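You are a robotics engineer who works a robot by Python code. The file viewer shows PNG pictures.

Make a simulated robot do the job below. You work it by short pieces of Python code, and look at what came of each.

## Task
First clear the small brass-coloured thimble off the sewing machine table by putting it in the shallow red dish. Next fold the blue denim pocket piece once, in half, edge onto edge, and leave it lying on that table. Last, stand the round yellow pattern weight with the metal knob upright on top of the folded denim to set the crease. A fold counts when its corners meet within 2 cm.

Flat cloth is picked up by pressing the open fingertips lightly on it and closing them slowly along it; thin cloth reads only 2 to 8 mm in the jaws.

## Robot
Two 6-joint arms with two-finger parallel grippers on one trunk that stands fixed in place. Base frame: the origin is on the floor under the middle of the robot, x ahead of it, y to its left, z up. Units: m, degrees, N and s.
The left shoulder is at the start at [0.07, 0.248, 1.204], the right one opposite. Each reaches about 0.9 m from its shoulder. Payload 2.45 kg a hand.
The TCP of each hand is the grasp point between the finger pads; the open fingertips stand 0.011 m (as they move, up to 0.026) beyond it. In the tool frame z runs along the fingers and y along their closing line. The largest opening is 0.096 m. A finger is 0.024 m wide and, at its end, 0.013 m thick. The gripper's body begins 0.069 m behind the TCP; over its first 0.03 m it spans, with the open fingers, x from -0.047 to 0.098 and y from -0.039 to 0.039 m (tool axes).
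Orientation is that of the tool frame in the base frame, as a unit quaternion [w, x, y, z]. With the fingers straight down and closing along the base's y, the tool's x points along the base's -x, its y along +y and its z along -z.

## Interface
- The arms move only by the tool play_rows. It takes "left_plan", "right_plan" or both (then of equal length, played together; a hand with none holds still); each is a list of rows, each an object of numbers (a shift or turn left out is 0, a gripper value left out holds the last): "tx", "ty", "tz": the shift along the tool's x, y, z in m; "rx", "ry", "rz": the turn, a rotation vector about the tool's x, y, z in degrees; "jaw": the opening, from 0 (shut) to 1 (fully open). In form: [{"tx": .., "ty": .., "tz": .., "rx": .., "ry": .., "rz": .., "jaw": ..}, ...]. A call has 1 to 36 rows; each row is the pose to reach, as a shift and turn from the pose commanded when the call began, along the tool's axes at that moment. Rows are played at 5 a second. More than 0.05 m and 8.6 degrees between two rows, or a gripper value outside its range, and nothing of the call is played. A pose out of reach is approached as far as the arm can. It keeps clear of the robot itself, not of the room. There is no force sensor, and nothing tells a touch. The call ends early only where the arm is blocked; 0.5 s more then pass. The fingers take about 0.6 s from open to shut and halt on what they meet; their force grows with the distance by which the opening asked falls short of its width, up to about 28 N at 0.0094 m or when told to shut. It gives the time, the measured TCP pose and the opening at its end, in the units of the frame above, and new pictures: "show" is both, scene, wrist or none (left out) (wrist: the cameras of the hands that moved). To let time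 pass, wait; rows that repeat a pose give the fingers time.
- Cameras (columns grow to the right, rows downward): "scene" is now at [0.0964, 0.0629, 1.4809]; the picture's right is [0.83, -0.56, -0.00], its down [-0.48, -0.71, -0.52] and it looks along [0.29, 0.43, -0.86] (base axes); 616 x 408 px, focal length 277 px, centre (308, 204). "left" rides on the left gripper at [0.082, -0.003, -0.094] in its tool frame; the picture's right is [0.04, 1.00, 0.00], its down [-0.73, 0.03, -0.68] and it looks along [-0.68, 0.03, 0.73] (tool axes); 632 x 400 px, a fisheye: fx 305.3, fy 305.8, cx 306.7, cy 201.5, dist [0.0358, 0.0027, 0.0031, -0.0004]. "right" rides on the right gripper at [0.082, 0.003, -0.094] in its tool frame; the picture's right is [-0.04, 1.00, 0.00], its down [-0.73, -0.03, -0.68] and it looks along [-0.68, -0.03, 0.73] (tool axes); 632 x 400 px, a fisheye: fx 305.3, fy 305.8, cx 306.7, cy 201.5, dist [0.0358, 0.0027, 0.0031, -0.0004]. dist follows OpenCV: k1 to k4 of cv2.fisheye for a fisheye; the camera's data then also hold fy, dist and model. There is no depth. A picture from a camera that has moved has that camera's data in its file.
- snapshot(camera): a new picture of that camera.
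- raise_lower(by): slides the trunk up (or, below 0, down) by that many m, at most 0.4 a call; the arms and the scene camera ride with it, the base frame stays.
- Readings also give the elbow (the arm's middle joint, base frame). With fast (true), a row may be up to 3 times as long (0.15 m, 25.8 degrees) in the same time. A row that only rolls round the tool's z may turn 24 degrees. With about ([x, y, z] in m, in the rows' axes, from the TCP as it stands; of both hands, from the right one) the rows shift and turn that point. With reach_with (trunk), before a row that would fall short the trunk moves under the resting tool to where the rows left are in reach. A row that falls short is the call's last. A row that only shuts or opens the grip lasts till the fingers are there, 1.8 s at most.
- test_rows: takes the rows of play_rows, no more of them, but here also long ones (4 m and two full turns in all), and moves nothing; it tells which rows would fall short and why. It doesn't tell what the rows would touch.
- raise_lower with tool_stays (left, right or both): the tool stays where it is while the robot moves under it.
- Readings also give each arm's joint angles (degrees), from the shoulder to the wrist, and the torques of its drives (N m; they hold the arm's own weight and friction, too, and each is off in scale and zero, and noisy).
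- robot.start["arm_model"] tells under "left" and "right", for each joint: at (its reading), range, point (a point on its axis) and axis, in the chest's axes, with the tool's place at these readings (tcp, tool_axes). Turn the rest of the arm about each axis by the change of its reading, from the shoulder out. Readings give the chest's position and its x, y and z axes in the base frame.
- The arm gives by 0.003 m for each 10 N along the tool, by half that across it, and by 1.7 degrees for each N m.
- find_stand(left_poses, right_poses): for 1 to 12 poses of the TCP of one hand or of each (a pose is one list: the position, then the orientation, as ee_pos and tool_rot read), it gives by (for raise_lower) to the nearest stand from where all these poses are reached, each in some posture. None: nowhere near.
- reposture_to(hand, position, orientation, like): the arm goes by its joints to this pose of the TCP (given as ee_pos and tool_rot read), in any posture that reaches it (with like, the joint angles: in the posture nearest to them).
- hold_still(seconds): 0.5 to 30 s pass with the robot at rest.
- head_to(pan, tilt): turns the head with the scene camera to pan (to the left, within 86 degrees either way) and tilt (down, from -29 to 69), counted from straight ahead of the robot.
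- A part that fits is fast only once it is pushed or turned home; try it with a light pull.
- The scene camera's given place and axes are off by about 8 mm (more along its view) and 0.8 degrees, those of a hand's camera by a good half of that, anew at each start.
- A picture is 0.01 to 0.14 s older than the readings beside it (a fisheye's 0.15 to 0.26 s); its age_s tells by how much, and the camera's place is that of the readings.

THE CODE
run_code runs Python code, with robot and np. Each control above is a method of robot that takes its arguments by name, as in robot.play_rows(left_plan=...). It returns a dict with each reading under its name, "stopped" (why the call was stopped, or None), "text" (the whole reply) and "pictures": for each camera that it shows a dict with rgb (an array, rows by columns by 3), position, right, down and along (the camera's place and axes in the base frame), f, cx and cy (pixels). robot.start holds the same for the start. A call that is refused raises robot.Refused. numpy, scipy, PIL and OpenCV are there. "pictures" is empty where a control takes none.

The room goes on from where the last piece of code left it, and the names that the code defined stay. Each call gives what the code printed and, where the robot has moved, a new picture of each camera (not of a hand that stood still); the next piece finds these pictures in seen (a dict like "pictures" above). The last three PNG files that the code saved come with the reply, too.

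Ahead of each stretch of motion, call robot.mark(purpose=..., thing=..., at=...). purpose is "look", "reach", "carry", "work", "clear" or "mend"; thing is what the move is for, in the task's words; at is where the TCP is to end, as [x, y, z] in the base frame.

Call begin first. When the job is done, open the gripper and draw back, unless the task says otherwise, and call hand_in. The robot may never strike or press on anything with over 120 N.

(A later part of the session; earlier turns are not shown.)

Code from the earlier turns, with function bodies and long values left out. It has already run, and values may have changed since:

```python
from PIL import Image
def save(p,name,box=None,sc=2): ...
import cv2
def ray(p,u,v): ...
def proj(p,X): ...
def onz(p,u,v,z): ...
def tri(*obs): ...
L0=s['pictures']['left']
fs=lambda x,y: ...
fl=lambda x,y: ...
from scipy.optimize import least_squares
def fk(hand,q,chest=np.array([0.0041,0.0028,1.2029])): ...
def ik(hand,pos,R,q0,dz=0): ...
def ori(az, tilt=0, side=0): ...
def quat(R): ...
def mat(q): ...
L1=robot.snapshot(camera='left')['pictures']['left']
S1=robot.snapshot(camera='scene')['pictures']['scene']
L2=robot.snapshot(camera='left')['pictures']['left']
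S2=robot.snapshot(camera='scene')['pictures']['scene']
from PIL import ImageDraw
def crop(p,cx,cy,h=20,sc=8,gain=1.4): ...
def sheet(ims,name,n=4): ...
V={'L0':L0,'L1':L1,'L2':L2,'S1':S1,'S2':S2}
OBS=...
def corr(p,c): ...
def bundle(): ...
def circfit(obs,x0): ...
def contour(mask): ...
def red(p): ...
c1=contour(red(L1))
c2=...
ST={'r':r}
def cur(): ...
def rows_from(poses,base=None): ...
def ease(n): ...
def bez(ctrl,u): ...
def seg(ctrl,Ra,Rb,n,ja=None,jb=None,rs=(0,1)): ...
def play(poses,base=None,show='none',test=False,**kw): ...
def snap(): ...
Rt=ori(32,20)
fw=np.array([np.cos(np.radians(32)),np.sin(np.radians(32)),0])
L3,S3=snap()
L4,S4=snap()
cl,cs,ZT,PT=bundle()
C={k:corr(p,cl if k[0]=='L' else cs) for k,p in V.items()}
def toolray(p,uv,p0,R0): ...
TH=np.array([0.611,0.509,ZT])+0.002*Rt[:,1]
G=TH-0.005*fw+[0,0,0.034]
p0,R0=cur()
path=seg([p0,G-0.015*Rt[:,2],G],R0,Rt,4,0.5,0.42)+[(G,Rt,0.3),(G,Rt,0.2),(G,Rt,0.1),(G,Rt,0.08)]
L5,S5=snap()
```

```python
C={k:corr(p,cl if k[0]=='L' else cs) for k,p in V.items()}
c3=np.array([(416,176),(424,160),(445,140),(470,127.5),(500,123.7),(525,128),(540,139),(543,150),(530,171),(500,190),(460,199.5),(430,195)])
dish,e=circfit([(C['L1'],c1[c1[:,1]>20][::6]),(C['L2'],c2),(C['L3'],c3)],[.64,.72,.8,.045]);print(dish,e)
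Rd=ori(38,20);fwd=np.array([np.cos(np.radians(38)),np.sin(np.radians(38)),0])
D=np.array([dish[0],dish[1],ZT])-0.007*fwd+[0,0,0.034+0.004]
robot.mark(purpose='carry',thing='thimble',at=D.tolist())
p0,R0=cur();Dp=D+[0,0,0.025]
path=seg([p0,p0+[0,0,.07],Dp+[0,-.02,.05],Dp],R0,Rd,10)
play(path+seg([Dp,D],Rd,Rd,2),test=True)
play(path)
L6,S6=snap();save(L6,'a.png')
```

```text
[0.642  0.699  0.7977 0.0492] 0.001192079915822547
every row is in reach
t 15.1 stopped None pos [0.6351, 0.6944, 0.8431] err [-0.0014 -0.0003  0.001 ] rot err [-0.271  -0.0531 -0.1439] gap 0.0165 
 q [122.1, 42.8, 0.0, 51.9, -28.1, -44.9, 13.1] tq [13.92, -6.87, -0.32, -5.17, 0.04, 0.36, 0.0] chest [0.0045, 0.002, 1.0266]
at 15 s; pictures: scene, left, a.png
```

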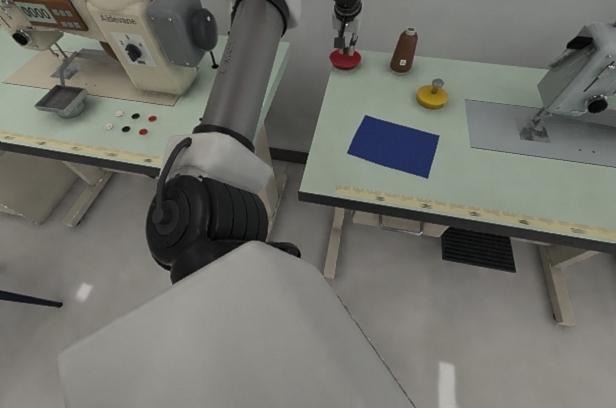

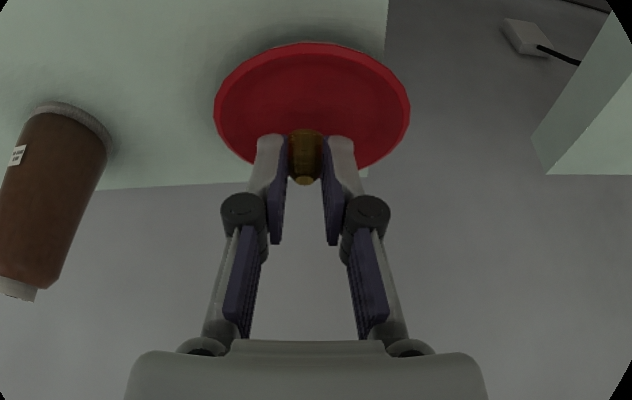

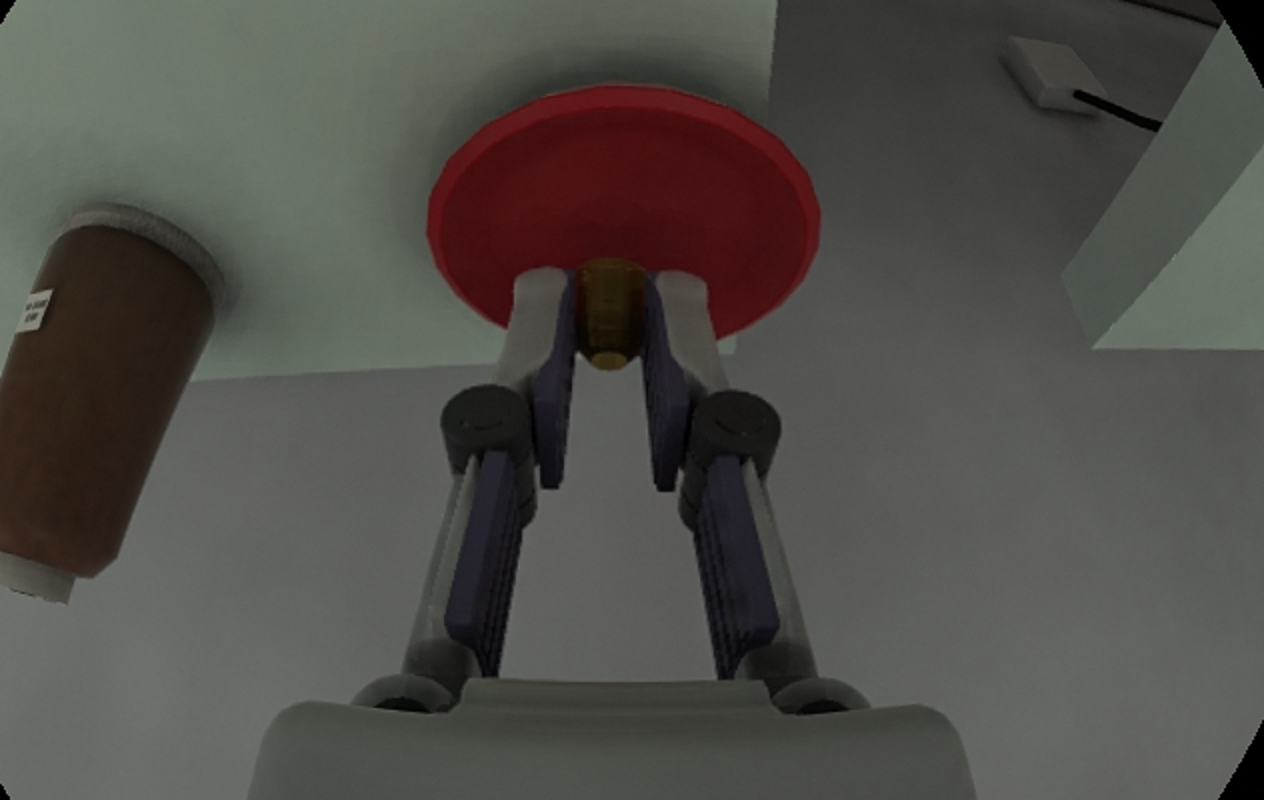

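```python
def projN(p,X):
    d=X-p['position'];x,y,z=d@p['right'],d@p['down'],d@p['along']
    if p.get('model')=='fisheye':
        r=np.hypot(x,y);t=np.arctan2(r,z);k=p['dist'];td=t*(1+k[0]*t**2+k[1]*t**4+k[2]*t**6+k[3]*t**8)
        return p['cx']+p['f']*td*x/r,p['cy']+p['fy']*td*y/r
    return p['cx']+p['f']*x/z,p['cy']+p['f']*y/z
es=(PT['FR']+PT['NR']-PT['FL']-PT['NL']);es[2]=0;es/=np.linalg.norm(es);et=np.cross([0,0,1],es)
O=(PT['FL']+PT['NL'])/2*[1,1,0]
AZ=np.degrees(np.arctan2(et[1],et[0]));print(es,et,O,AZ)
def W(s_,t_,h): return O+s_*es+t_*et+np.array([0,0,ZT+h])
def st(P): return np.array([(P-O)@es,(P-O)@et,P[2]-ZT])
def rect(p,h=0.002,sr=(-.04,.26),tr=(-.11,.11),k=3000,gain=1.6):
    ss,tt=np.meshgrid(np.arange(sr[0],sr[1],1/k),np.arange(tr[1],tr[0],-1/k))
    X=O+ss[...,None]*es+tt[...,None]*et+[0,0,ZT+h];u,v=projN(p,X)
    a=cv2.remap(np.asarray(p['rgb']).astype(np.uint8),u.astype(np.float32),v.astype(np.float32),cv2.INTER_CUBIC)
    im=Image.fromarray(np.clip(a*gain,0,255).astype(np.uint8));d=ImageDraw.Draw(im)
    for x in np.arange(-.1,.4,.02):
        X=(x-sr[0])*k;d.text((X,2),'%d'%round(x*100),fill='red')
        for y in np.arange(-.2,.2,.02):
            Y=(tr[1]-y)*k;d.line([(X-3,Y),(X+3,Y)],fill='red');d.line([(X,Y-3),(X,Y+3)],fill='red')
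    for y in np.arange(-.2,.2,.02):d.text((2,(tr[1]-y)*k),'%d'%round(y*100),fill='red')
    return im
for n in('NL','FL','FR','NR'):print(n,st(PT[n]))
sheet([rect(C['L0']),rect(corr(S6,cs),gain=1.2)],'a.png',1)
```

```text
[ 0.552  -0.8338  0.    ] [ 0.8338  0.552  -0.    ] [0.4804 0.4387 0.    ] 33.504208574092246
NL [-0.0006 -0.0748  0.0021]
FL [0.0006 0.0748 0.0018]
FR [0.1995 0.0743 0.0019]
NR [ 0.1979 -0.0743  0.0018]
at 15 s; pictures: a.png
```

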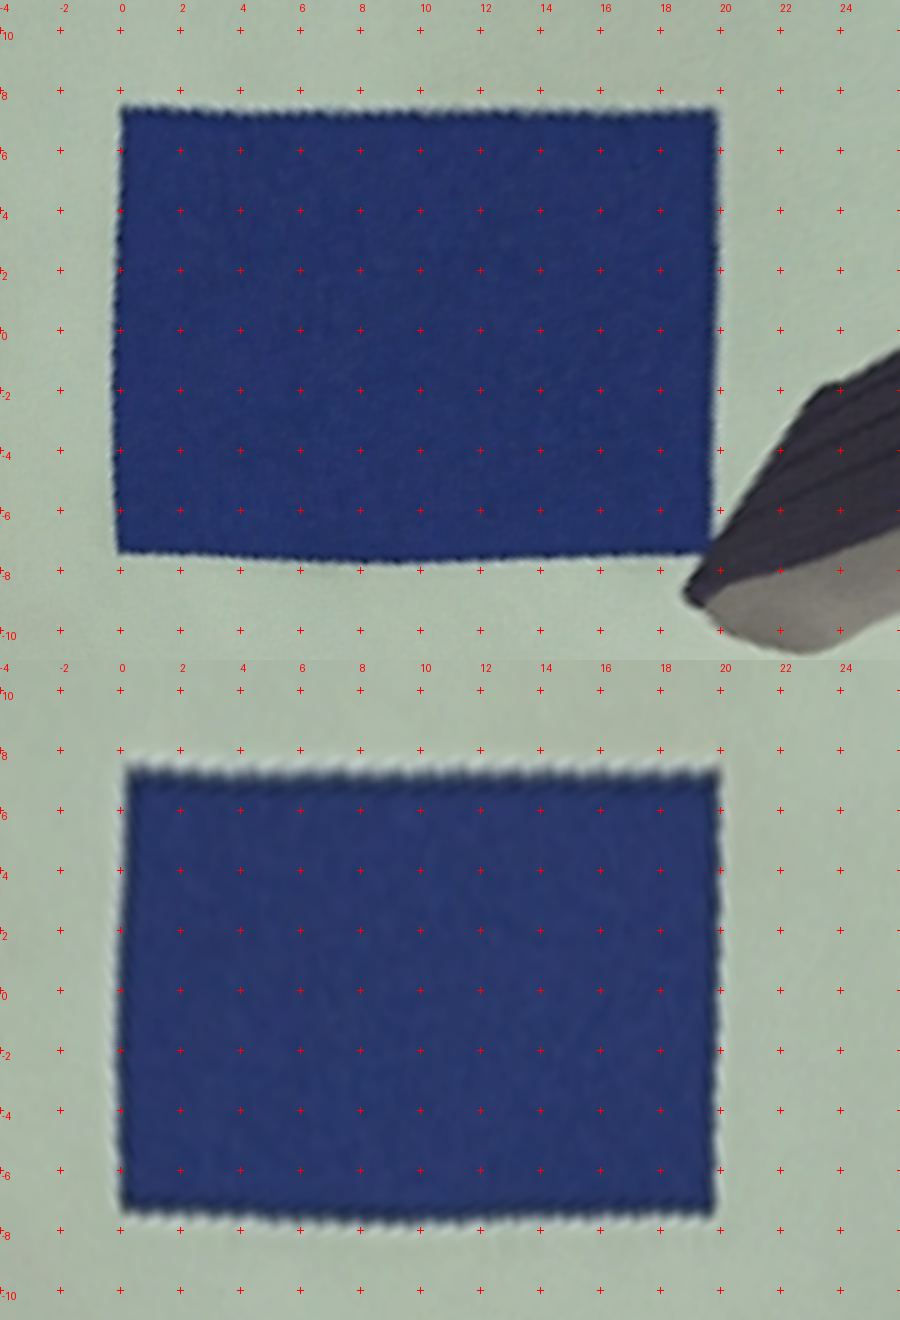

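```python
p0,R0=cur()
D2=np.array([D[0],D[1],0.8124+0.004])
play(seg([p0,D2],R0,Rd,4)+[(D2,Rd,0.08)])
robot.mark(purpose='clear',thing='thimble',at=(D2+[-.012,-.012,.05]).tolist())
up=D2+[-.012,-.012,.05]
play([(D2,Rd,0.2),(D2,Rd,0.3),(D2,Rd,0.36)]+seg([D2,D2+[0,0,.03],up],Rd,Rd,3,.36,.38),base=ST['cmd'])
L7,S7=snap();save(L7,'a.png')
```

```text
t 16.4 stopped None pos [0.6378, 0.695, 0.8298] err [0.0013 0.0003 0.0134] rot err [ 0.8525 -0.5437  0.0347] gap 0.0171 
 q [119.3, 42.2, 0.0, 51.0, -27.1, -42.8, 13.1] tq [3.41, -4.06, -0.26, 1.8, 0.8, -1.03, 0.01] chest [0.0008, -0.0014, 1.0263]
t 18.8 stopped None pos [0.6261, 0.6829, 0.8639] err [ 0.0016  0.0002 -0.0025] rot err [-0.0368  0.2453  0.0689] gap 0.0361 
 q [128.3, 43.4, 0.0, 58.1, -34.9, -45.4, 18.3] tq [13.82, -6.97, -0.3, -4.93, -0.09, 0.34, 0.06] chest [0.0047, 0.0015, 1.0261]
at 19 s; pictures: scene, left, a.png
```

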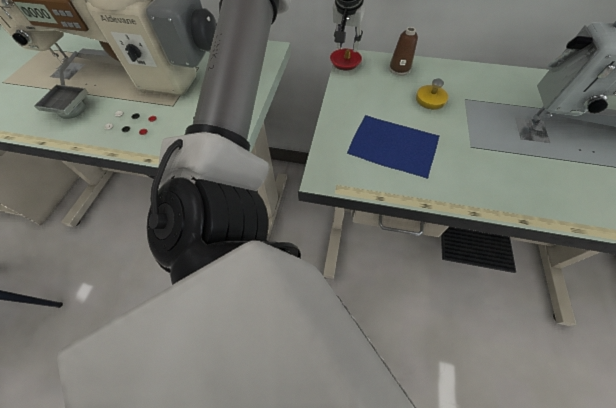

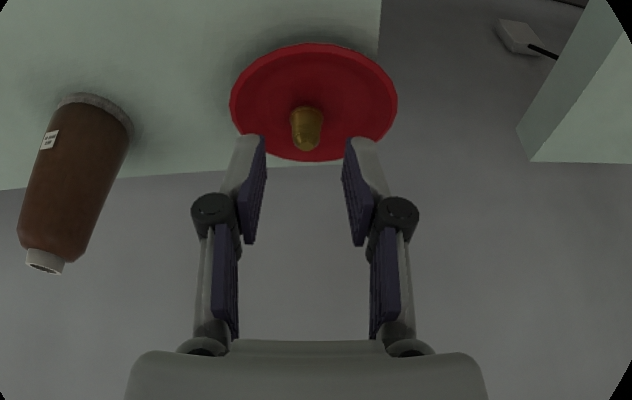

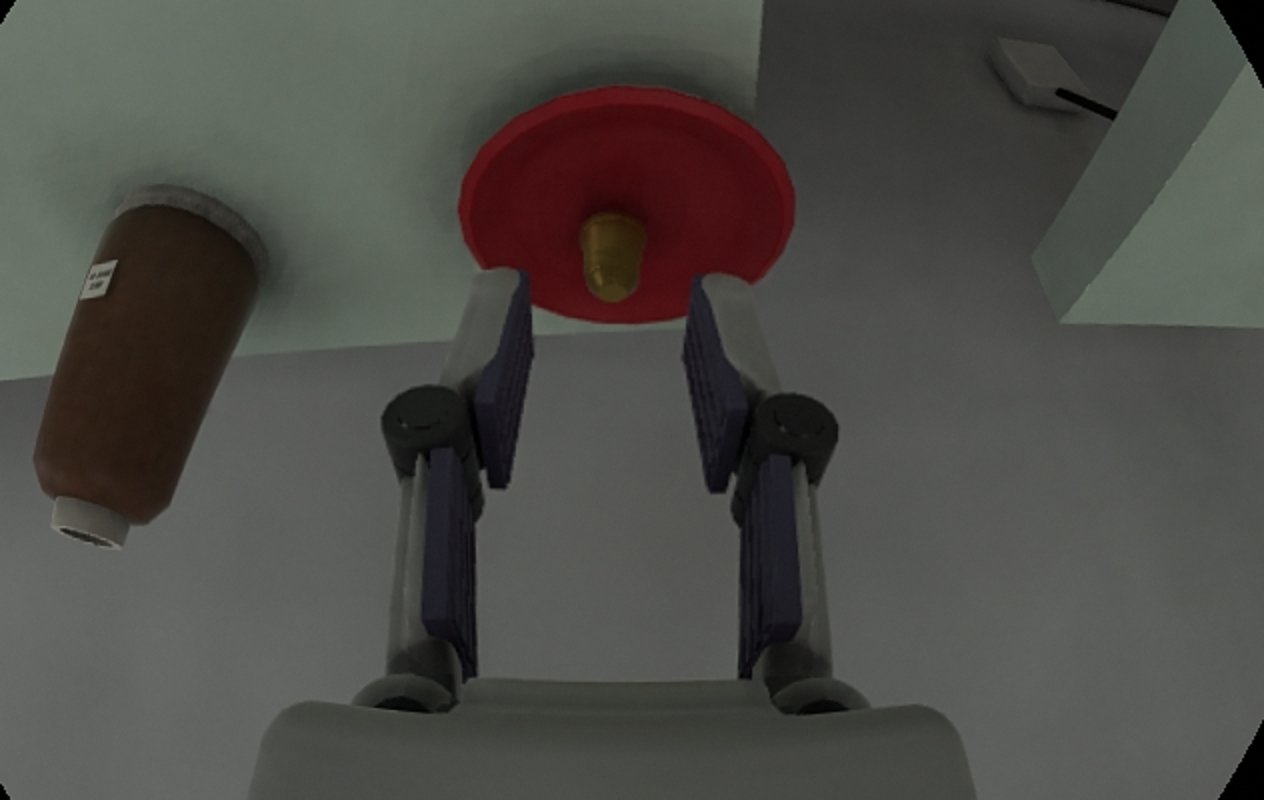

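```python
c6=corr(L6,cl);c7=corr(L7,cl)
k6=contour(red(L6));k7=contour(red(L7))
k6=k6[(k6[:,1]<125)|(k6[:,0]<245)|(k6[:,0]>365)][::8];k7=k7[(k7[:,1]<100)|(k7[:,0]<236)|(k7[:,0]>382)][::8]
print(circfit([(C['L1'],c1[c1[:,1]>20][::6]),(C['L2'],c2),(C['L3'],c3),(c6,k6)],[.64,.72,.8,.045]))
for z in(.795,.80,.805):
    for p,k in((c6,k6),(c7,k7)):
        P=np.array([onz(p,*u,z)[:2] for u in k]);r_=least_squares(lambda x:np.hypot(*(P-x[:2]).T)-x[2],[.64,.7,.05]);print(z,r_.x,r_.fun.std())
for z in(.78,.785,.79,.795,.80):print(z,onz(c7,307,118,z),np.linalg.norm(onz(c7,290.5,118,z)-onz(c7,323.5,118,z)))
print('ref width',np.linalg.norm(onz(C['L4'],298,103.5,ZT+.001)-onz(C['L4'],330.3,103.5,ZT+.001)))
sheet([crop(L7,310,110,90,4,1.8),crop(L5,462,243,60,6,1.8),crop(S7,346,56,22,16,1.3),crop(S2,346,56,22,16,1.3)],'a.png',2)
```

```text
(array([0.6419, 0.6989, 0.7983, 0.049 ]), np.float64(0.011542606777619866))
0.795 [0.6529 0.7076 0.0501] 0.014785637777195123
0.795 [0.6449 0.7001 0.0501] 0.00025203487074799724
0.8 [0.6482 0.7037 0.0477] 0.014094040666660418
0.8 [0.641  0.6967 0.0482] 0.00024227300269766657
0.805 [0.6435 0.6997 0.0454] 0.013402443548297031
0.805 [0.6371 0.6933 0.0462] 0.00023251113464750647
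0.78 [0.6626 0.71   0.78  ] 0.022523435356740017
0.785 [0.6585 0.7066 0.785 ] 0.021741868341149783
0.79 [0.6543 0.7032 0.79  ] 0.020960301325559545
0.795 [0.6502 0.6997 0.795 ] 0.020178734309969307
0.8 [0.6461 0.6963 0.8   ] 0.019397167294379146
ref width 0.019329624102227893
at 19 s; pictures: a.png
```

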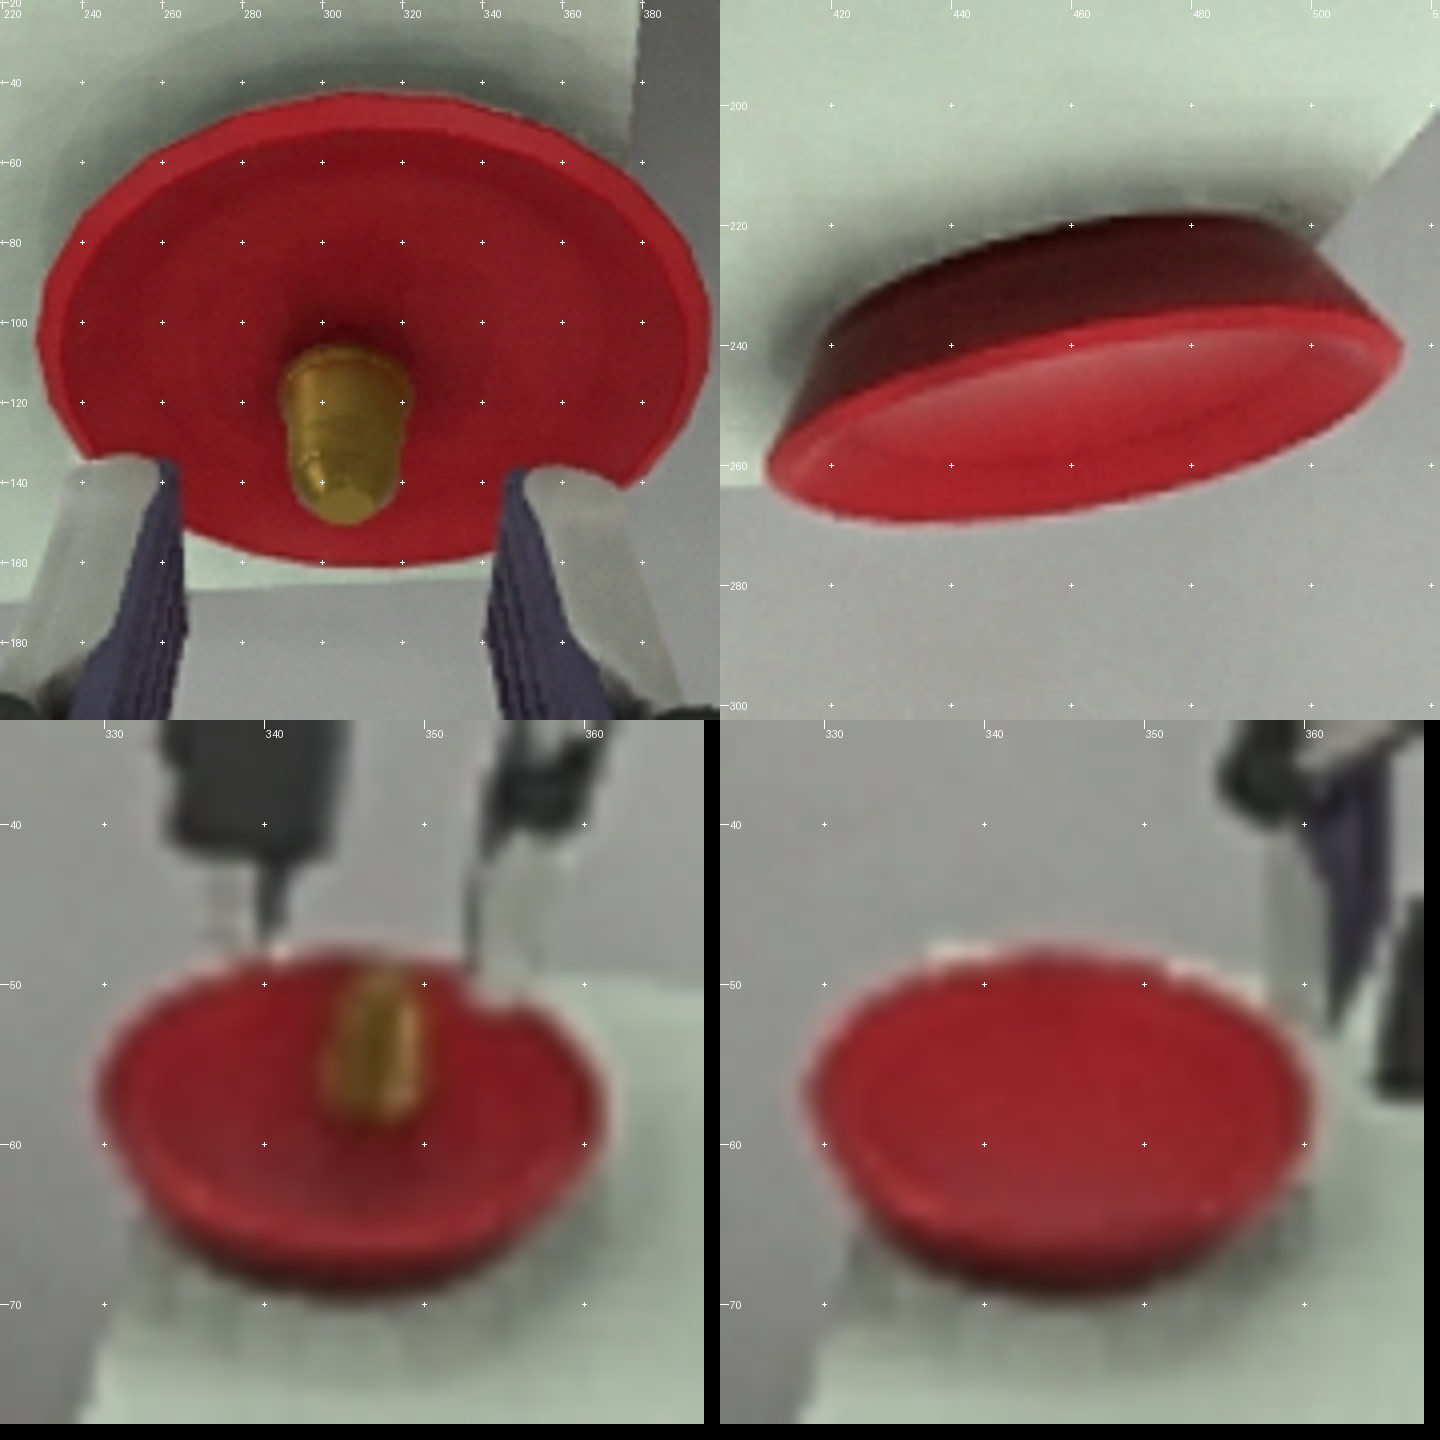

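```python
def enh(p,cx,cy,h,sc,lo,hi,blur=0.8):
    a=cv2.GaussianBlur(np.asarray(p['rgb']).astype(np.float32)[...,0],(0,0),blur)
    a=np.clip((a-lo)/(hi-lo),0,1)*255
    return crop({'rgb':np.dstack([a]*3)},cx,cy,h,sc,1)
for p,b in((L6,(250,380,70,120)),(L7,(250,380,70,100)),(L3,(450,520,150,180)),(L1,(385,430,20,50))):print(np.percentile(p['rgb'][b[2]:b[3],b[0]:b[1],0],[2,50,98]))
sheet([enh(L6,312,110,105,3,70,110),enh(L7,312,110,105,3,65,110),enh(L3,480,160,70,4,80,140),enh(L1,407,36,45,7,80,130)],'a.png',2)
print(tri((c7,307,118),(corr(S7,cs),346.7,57)),tri((c7,305.7,144.5),(corr(S7,cs),347.3,49.6)))
```

```text
[61. 72. 78.]
[55.98 68.   73.  ]
[ 99.   107.   110.02]
[87. 95. 99.]
(array([0.6518, 0.7013, 0.7927]), [0.0002, 0.0002]) (array([0.6446, 0.6944, 0.8217]), [0.0, 0.0])
at 19 s; pictures: a.png
```

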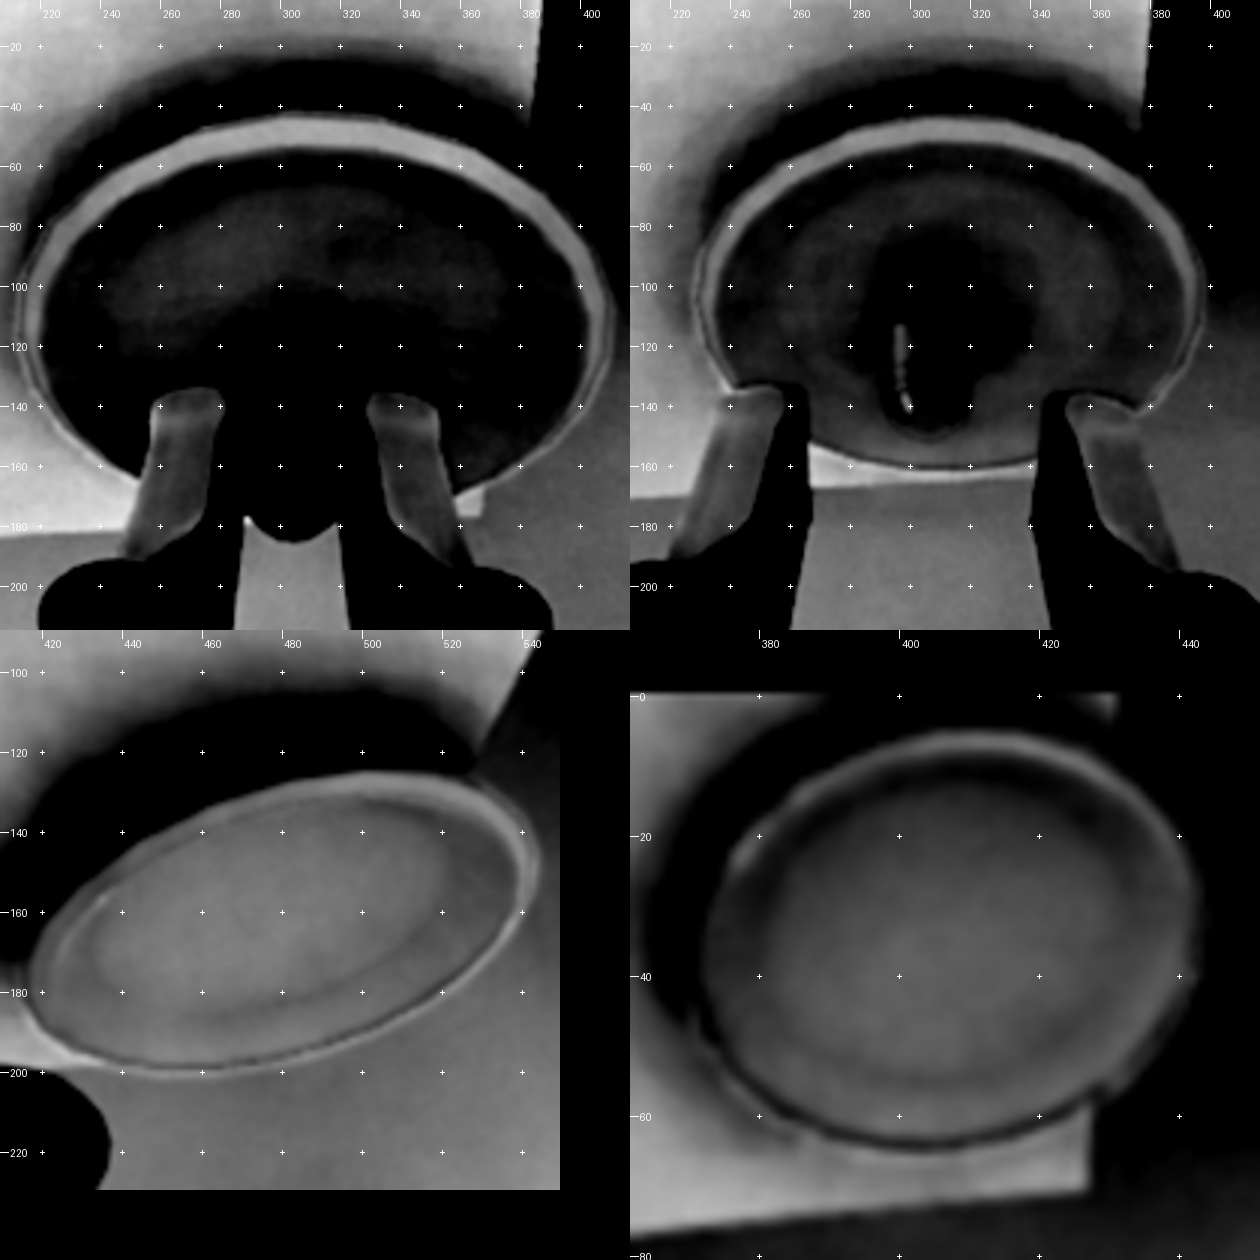

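```python
Rf=ori(AZ,0)
SP=0.026
H=W(SP,0,0.026+0.03)
robot.mark(purpose='reach',thing='blue denim pocket piece',at=W(SP,0,0.026).tolist())
p0,R0=cur()
path=seg([p0,p0+[-.04,-.06,.025],H+[.01,.02,.05],H],R0,Rf,10,.38,.44)
play(path+seg([H,W(SP,0,.024)],Rf,Rf,2)+seg([W(SP,0,.024),W(.04,0,.12),W(.15,0,.12),W(.17,0,.035)],Rf,ori(AZ,0,30),10),test=True)
play(path)
L8,S8=snap();save(L8,'a.png');c8=corr(L8,cl)
rect(c8).save('b.png')
```

```text
every row is in reach
t 21.4 stopped None pos [0.4925, 0.4152, 0.8343] err [-0.0023 -0.0018 -0.0008] rot err [ 0.1427 -0.0767  0.3222] gap 0.0419 
 q [145.6, 33.6, 0.0, 109.5, -45.2, -40.0, 50.7] tq [10.95, -6.16, -0.25, -2.64, 0.1, 0.09, 0.03] chest [0.0032, -0.0001, 1.0264]
at 21 s; pictures: scene, left, a.png, b.png
```

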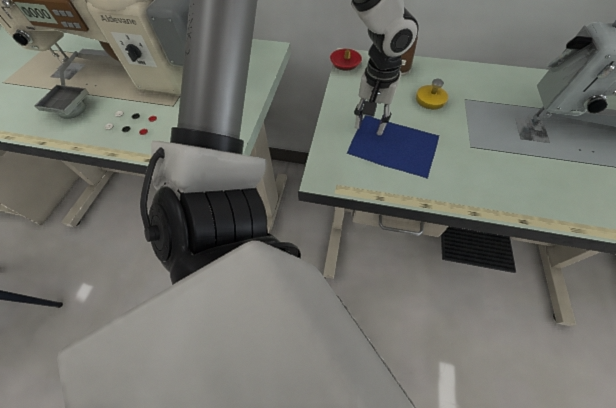

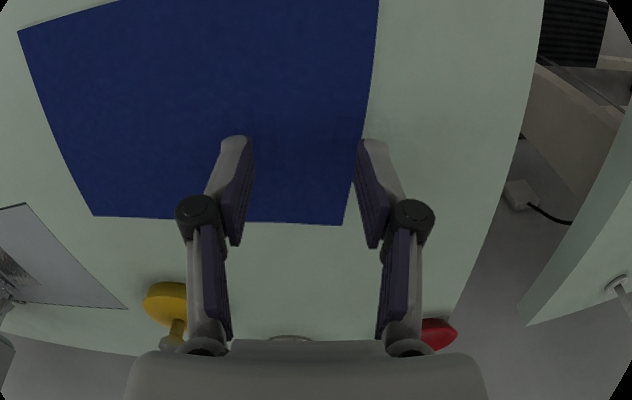

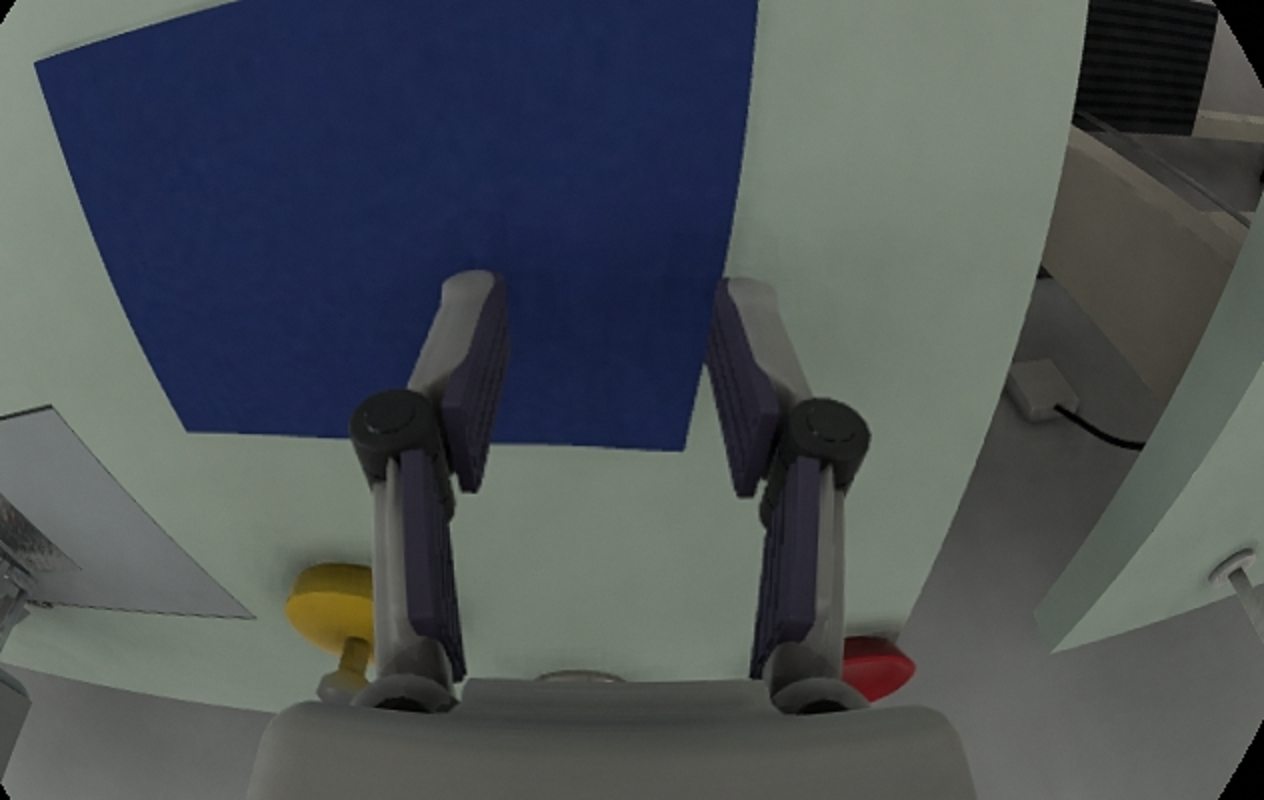

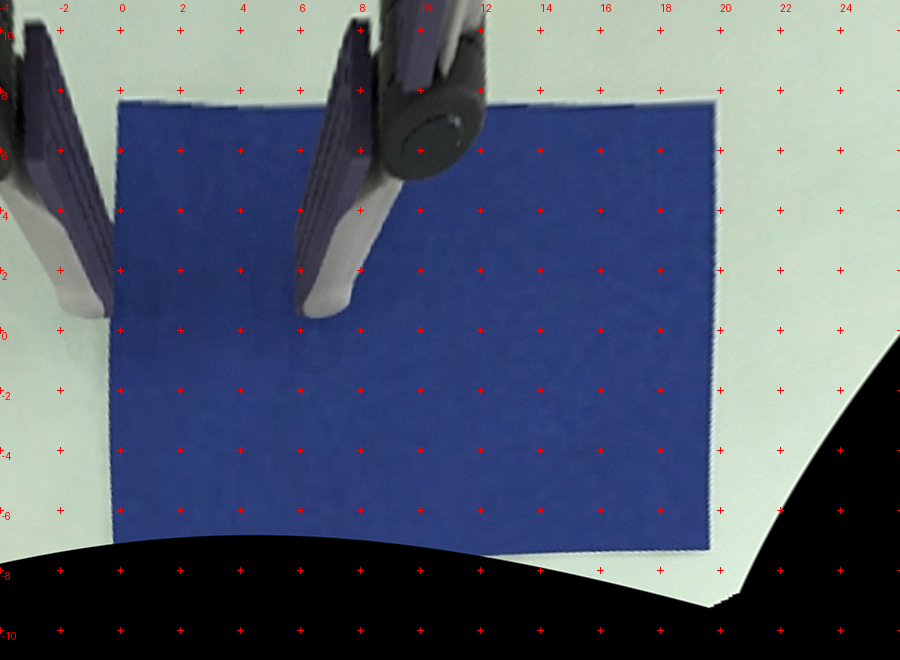

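```python
rr=robot.snapshot(camera='left');print(rr['text']);L8=rr['pictures']['left']
sheet([crop(L8,18,32),crop(L8,93,215),crop(L8,342,225),crop(L8,26,203),crop(L8,127,309),crop(L8,527,326),crop(L8,250,148),crop(L8,358,148)],'a.png')
```

```text
taken
at 21 s; pictures: a.png
```

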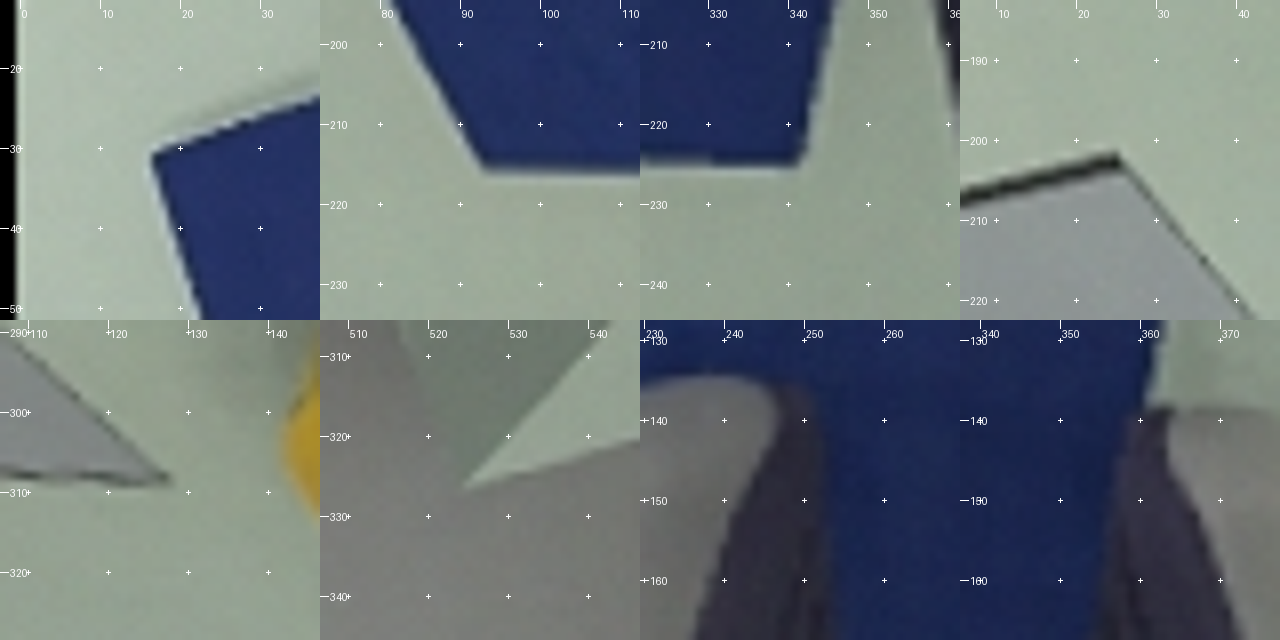

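```python
V['L8']=L8
OBS['NR']['L8']=(16.1,30.8);OBS['FR']['L8']=(92.8,215.8);OBS['FL']['L8']=(341.6,225.4);OBS['pnl']['L8']=(25.3,201.5);OBS['pfl']['L8']=(128.5,309);OBS['ocorner']['L8']=(524,326.7)
cl,cs,ZT2,PT2=bundle()
c8=corr(L8,cl)
a=L8['rgb'].astype(float).sum(2)
def edge_rows(rows,x0,x1,flip):
    out=[]
    for y in rows:
        l=a[y,x0:x1];l=l[::-1] if flip else l
        th=(np.percentile(l,5)+np.percentile(l,95))/2;i=np.argmax(l>th);x=i-1+(th-l[i-1])/(l[i]-l[i-1])
        out.append(st(onz(c8,(x1-1-x) if flip else x0+x,y,ZT2+.002)))
    return np.array(out)
e1=edge_rows(range(1,130),350,395,False);e2=edge_rows(range(36,210),10,110,True)
for e in(e1,e2):print((np.array([e[i:i+6].mean(0)[:2] for i in range(0,len(e)-5,6)])*1000).round(1).tolist())
print(st(cur()[0]))
```

```text
cost 10.532707980841415 181 zt 0.7781337735270838 0.003038836569450823
[-0.0005 -0.0005  0.0012] [ 0.0149 -0.0455  0.5406] [-0.0048 -0.0004  0.0013] [-0.3068 -0.6917 -0.052 ]
NL [0.4171 0.3993 0.7803] [0.0022 0.0023 0.0032]
FL [0.5425 0.4807 0.78  ] [0.0024 0.0024 0.0031]
FR [0.6513 0.3149 0.78  ] [0.003  0.0025 0.0031]
NR [0.5263 0.2342 0.78  ] [0.0025 0.0026 0.003 ]
pnl [0.6846 0.2436 0.7782] [0.0031 0.0027 0.0031]
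pfl [0.8144 0.3736 0.7784] [0.0034 0.0026 0.0031]
tcorner [0.6722 0.783  0.778 ] [0.0029 0.0034 0.0032]
ocorner [0.5598 0.8975 0.7783] [0.0023 0.0031 0.0033]
cone [0.7612 0.5797 0.8944] [0.0027 0.0024 0.0028]
knob [0.7345 0.4244 0.8311] [0.0029 0.0024 0.0029]
th [0.6789 0.5752 0.7877] [0.0049 0.0034 0.0053]
label [0.7399 0.5579 0.8185] [0.0029 0.0024 0.003 ]
th2 [0.616  0.5139 0.783 ] [0.0085 0.0063 0.0098]
[[-3.4, -69.7], [-3.6, -66.8], [-3.6, -64.0], [-3.7, -61.1], [-3.9, -58.2], [-3.9, -55.2], [-4.1, -52.2], [-4.2, -49.2], [-4.3, -46.2], [-4.4, -43.1], [-4.5, -40.0], [-4.6, -36.8], [-4.7, -33.6], [-4.7, -30.3], [-4.7, -27.0], [-4.7, -23.6], [-4.8, -20.2], [-4.7, -16.7], [-4.8, -13.1], [-4.7, -9.5], [-4.7, -5.8]]
[[195.1, -69.0], [195.0, -65.2], [195.0, -61.3], [194.9, -57.4], [195.0, -53.5], [195.0, -49.5], [195.1, -45.5], [195.1, -41.5], [195.2, -37.3], [195.4, -33.2], [195.5, -28.9], [195.6, -24.6], [195.7, -20.2], [195.9, -15.8], [196.1, -11.3], [196.2, -6.6], [196.4, -1.9], [196.5, 2.9], [196.7, 7.8], [196.8, 12.9], [196.9, 18.0], [197.0, 23.3], [197.0, 28.8], [197.0, 34.3], [197.0, 40.1], [197.0, 45.9], [197.0, 52.0], [197.0, 58.3], [196.9, 64.7]]
[ 0.0262 -0.0029  0.0552]
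at 21 s; pictures: none, as the robot has not moved
```

```python
SP=0.0225
A=W(SP,0.001,0);A[2]=0.8025
robot.mark(purpose='reach',thing='blue denim pocket piece',at=A.tolist())
p0,R0=cur()
base=ST['cmd']
path=[(A+[0,0,h],Rf,None) for h in(0.021,0.011,0.005,0.002,0)]
play(path,base=base)
L9,S9=snap();save(L9,'a.png',(160,40,460,260),4)
```

```text
t 22.6 stopped None pos [0.4925, 0.4194, 0.8069] err [-0.0012 -0.0011  0.0044] rot err [ 0.066  -0.2194  0.3222] gap 0.0418 
 q [141.7, 34.2, 0.0, 109.2, -47.6, -36.5, 52.1] tq [8.93, -4.66, -0.23, -1.66, 0.04, -0.1, 0.01] chest [0.0029, 0.0006, 1.0265]
at 23 s; pictures: scene, left, a.png
```

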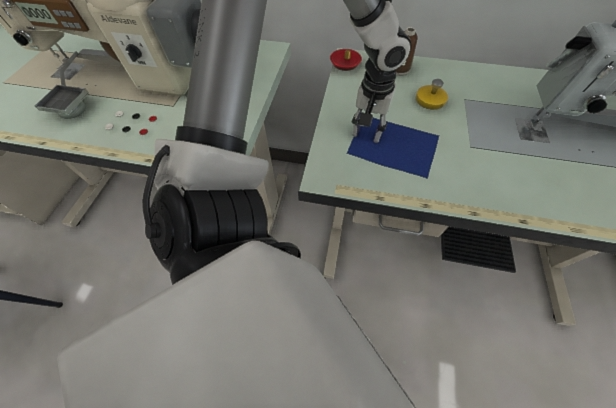

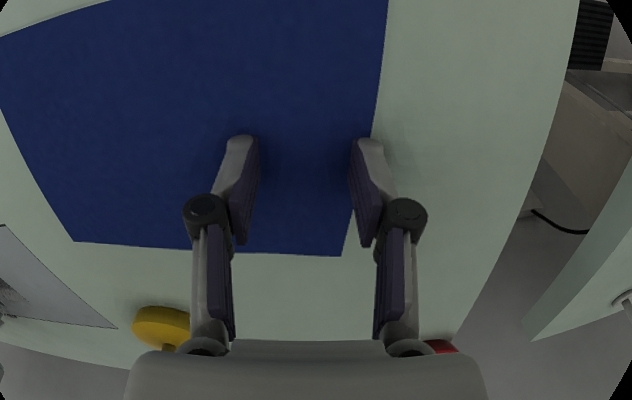

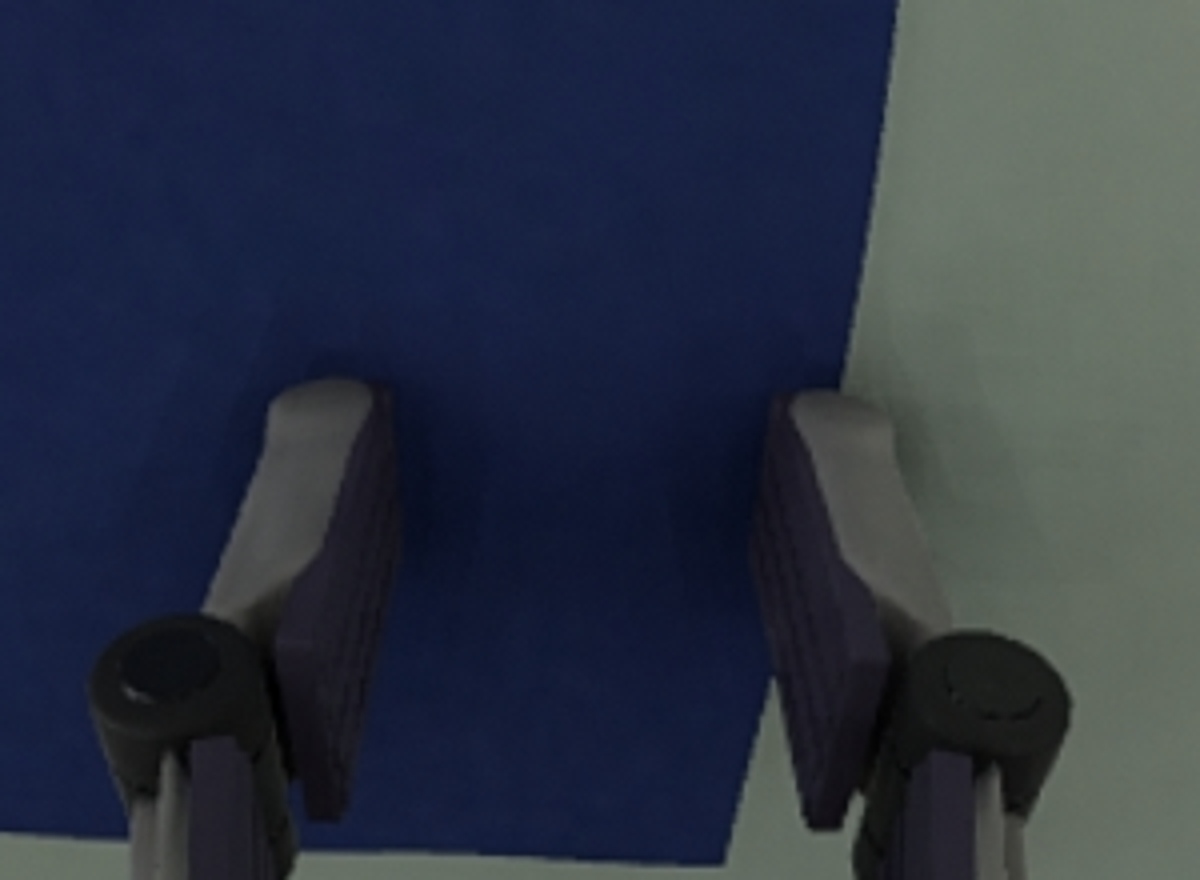

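```python
robot.mark(purpose='work',thing='blue denim pocket piece',at=A.tolist())
js=np.linspace(0.44,0,12)[1:]
path=[(A+[0,0,0.001*(i+1)/11],Rf,j) for i,j in enumerate(js)]+[(A+[0,0,.001],Rf,0)]*2
play(path,base=ST['cmd'])
L10,S10=snap();save(L10,'a.png',(120,0,480,280),3.5);crop(S10,390,140,60,8,1.5).save('b.png')
```

```text
t 26.4 stopped None pos [0.4935, 0.4181, 0.8078] err [-0.0002 -0.0024  0.0043] rot err [ 0.0224 -0.4719 -0.1496] gap 0.0027 
 q [141.7, 34.1, 0.0, 109.3, -47.5, -36.3, 51.8] tq [9.15, -4.62, -0.29, -1.74, -0.03, -0.14, 0.06] chest [0.0031, 0.0006, 1.0263]
at 27 s; pictures: scene, left, a.png, b.png
```

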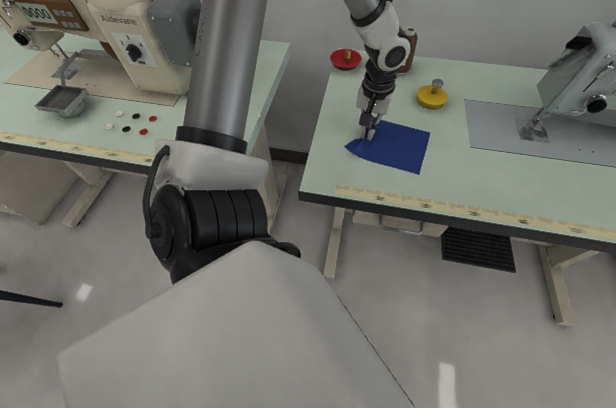

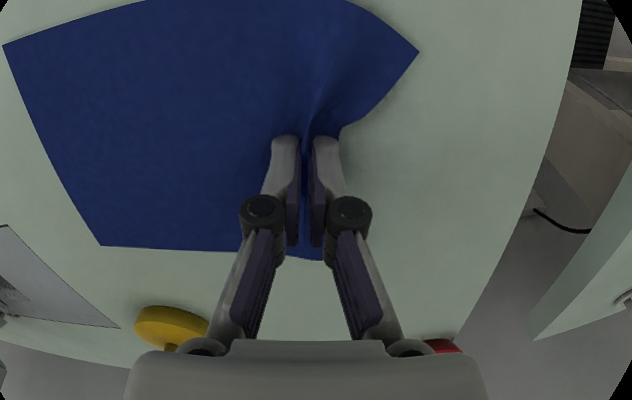

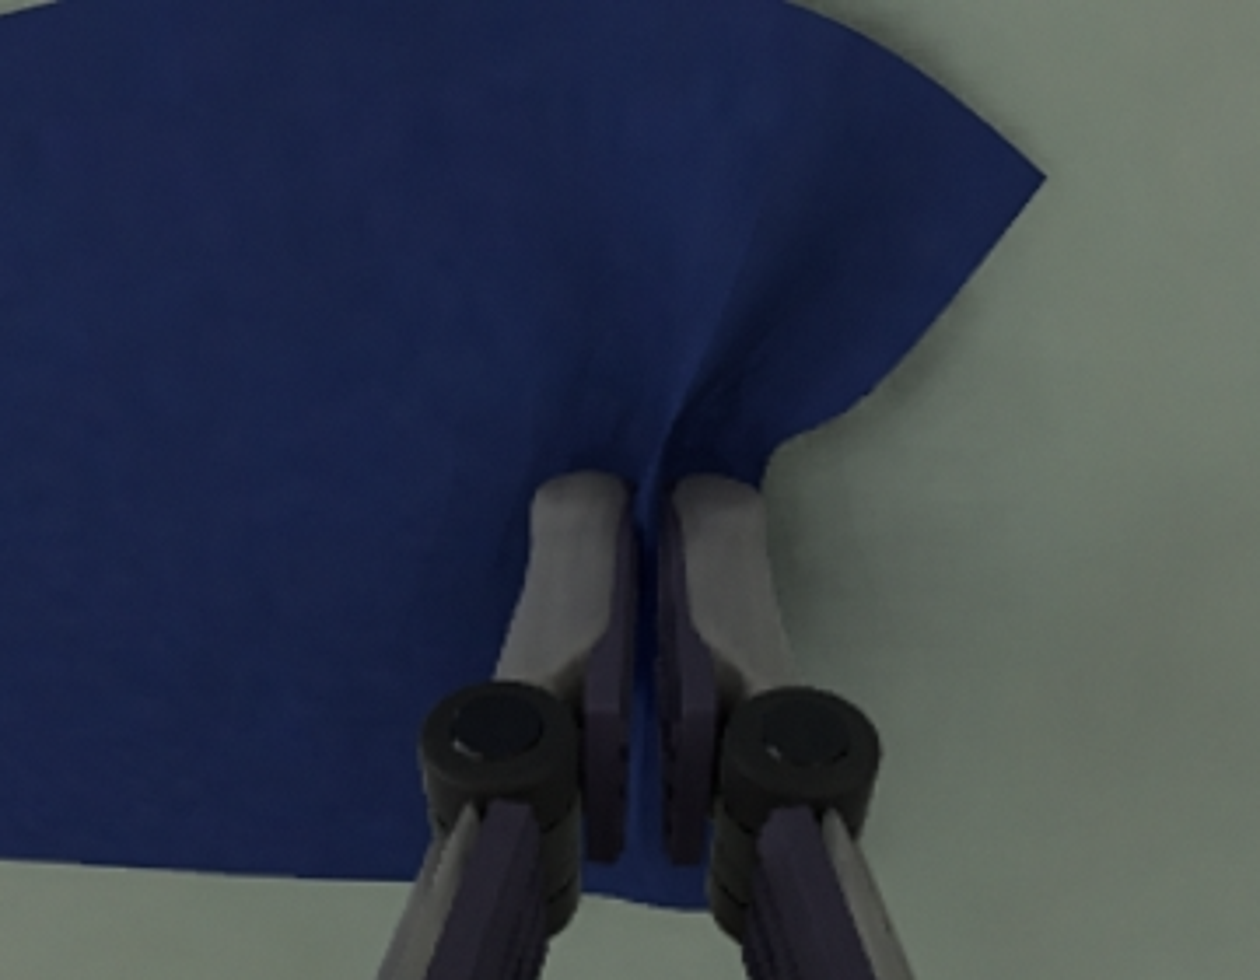

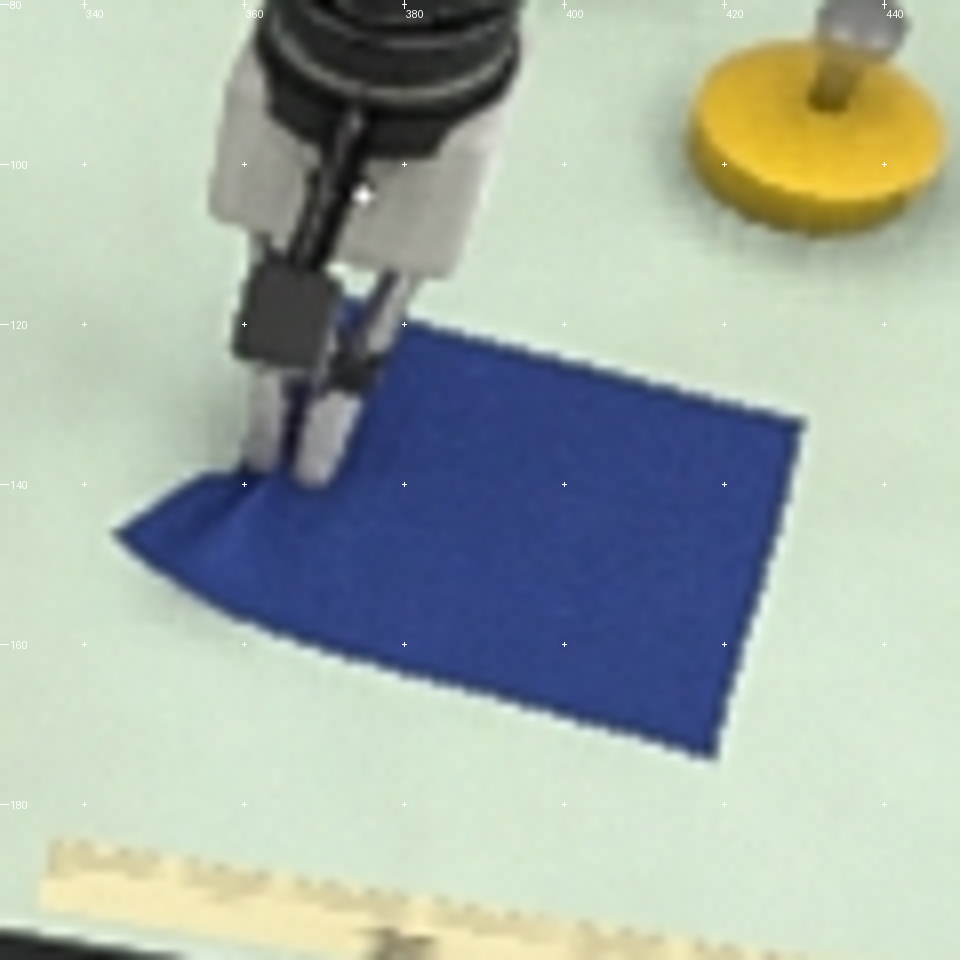

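```python
ZT=0.7795
def tipPose(s_,t_,h,side,az=None,e=0.026):
    R=ori(AZ if az is None else az,0,side);return W(s_,t_,h)-e*R[:,2],R
for uv in((3,45.5),(100.5,245)):print(st(onz(corr(L10,cl),*uv,ZT+.002)))
for uv in((419.2,174.5),(430,132)):print(st(onz(corr(S10,cs),*uv,ZT+.002)))
ks=[(.026,.010,0),(.031,.022,0),(.038,.035,0),(.047,.046,1),(.058,.055,3),(.069,.060,6),(.078,.062,9)]
path=[(*tipPose(a_,.001,h,sd),None) for a_,h,sd in ks]
robot.mark(purpose='work',thing='blue denim pocket piece',at=tipPose(.135,0,.015,30)[0].tolist())
play(path,base=ST['cmd'])
L11,S11=snap();save(L11,'a.png');crop(S11,390,135,60,8,1.5).save('b.png')
```

```text
[ 0.1751 -0.0713  0.002 ]
[0.1745 0.0756 0.002 ]
[ 0.1769 -0.0729  0.002 ]
[0.1749 0.0734 0.002 ]
t 29.8 stopped None pos [0.5256, 0.3698, 0.8679] err [-0.001  -0.001   0.0007] rot err [ 0.0815 -0.303   0.1792] gap 0.0027 
 q [142.4, 16.3, 0.0, 102.8, -29.8, -45.9, 46.2] tq [13.22, -3.66, -0.1, -3.48, -0.01, -0.21, 0.06] chest [0.0046, -0.0006, 1.0262]
at 31 s; pictures: scene, left, a.png, b.png
```

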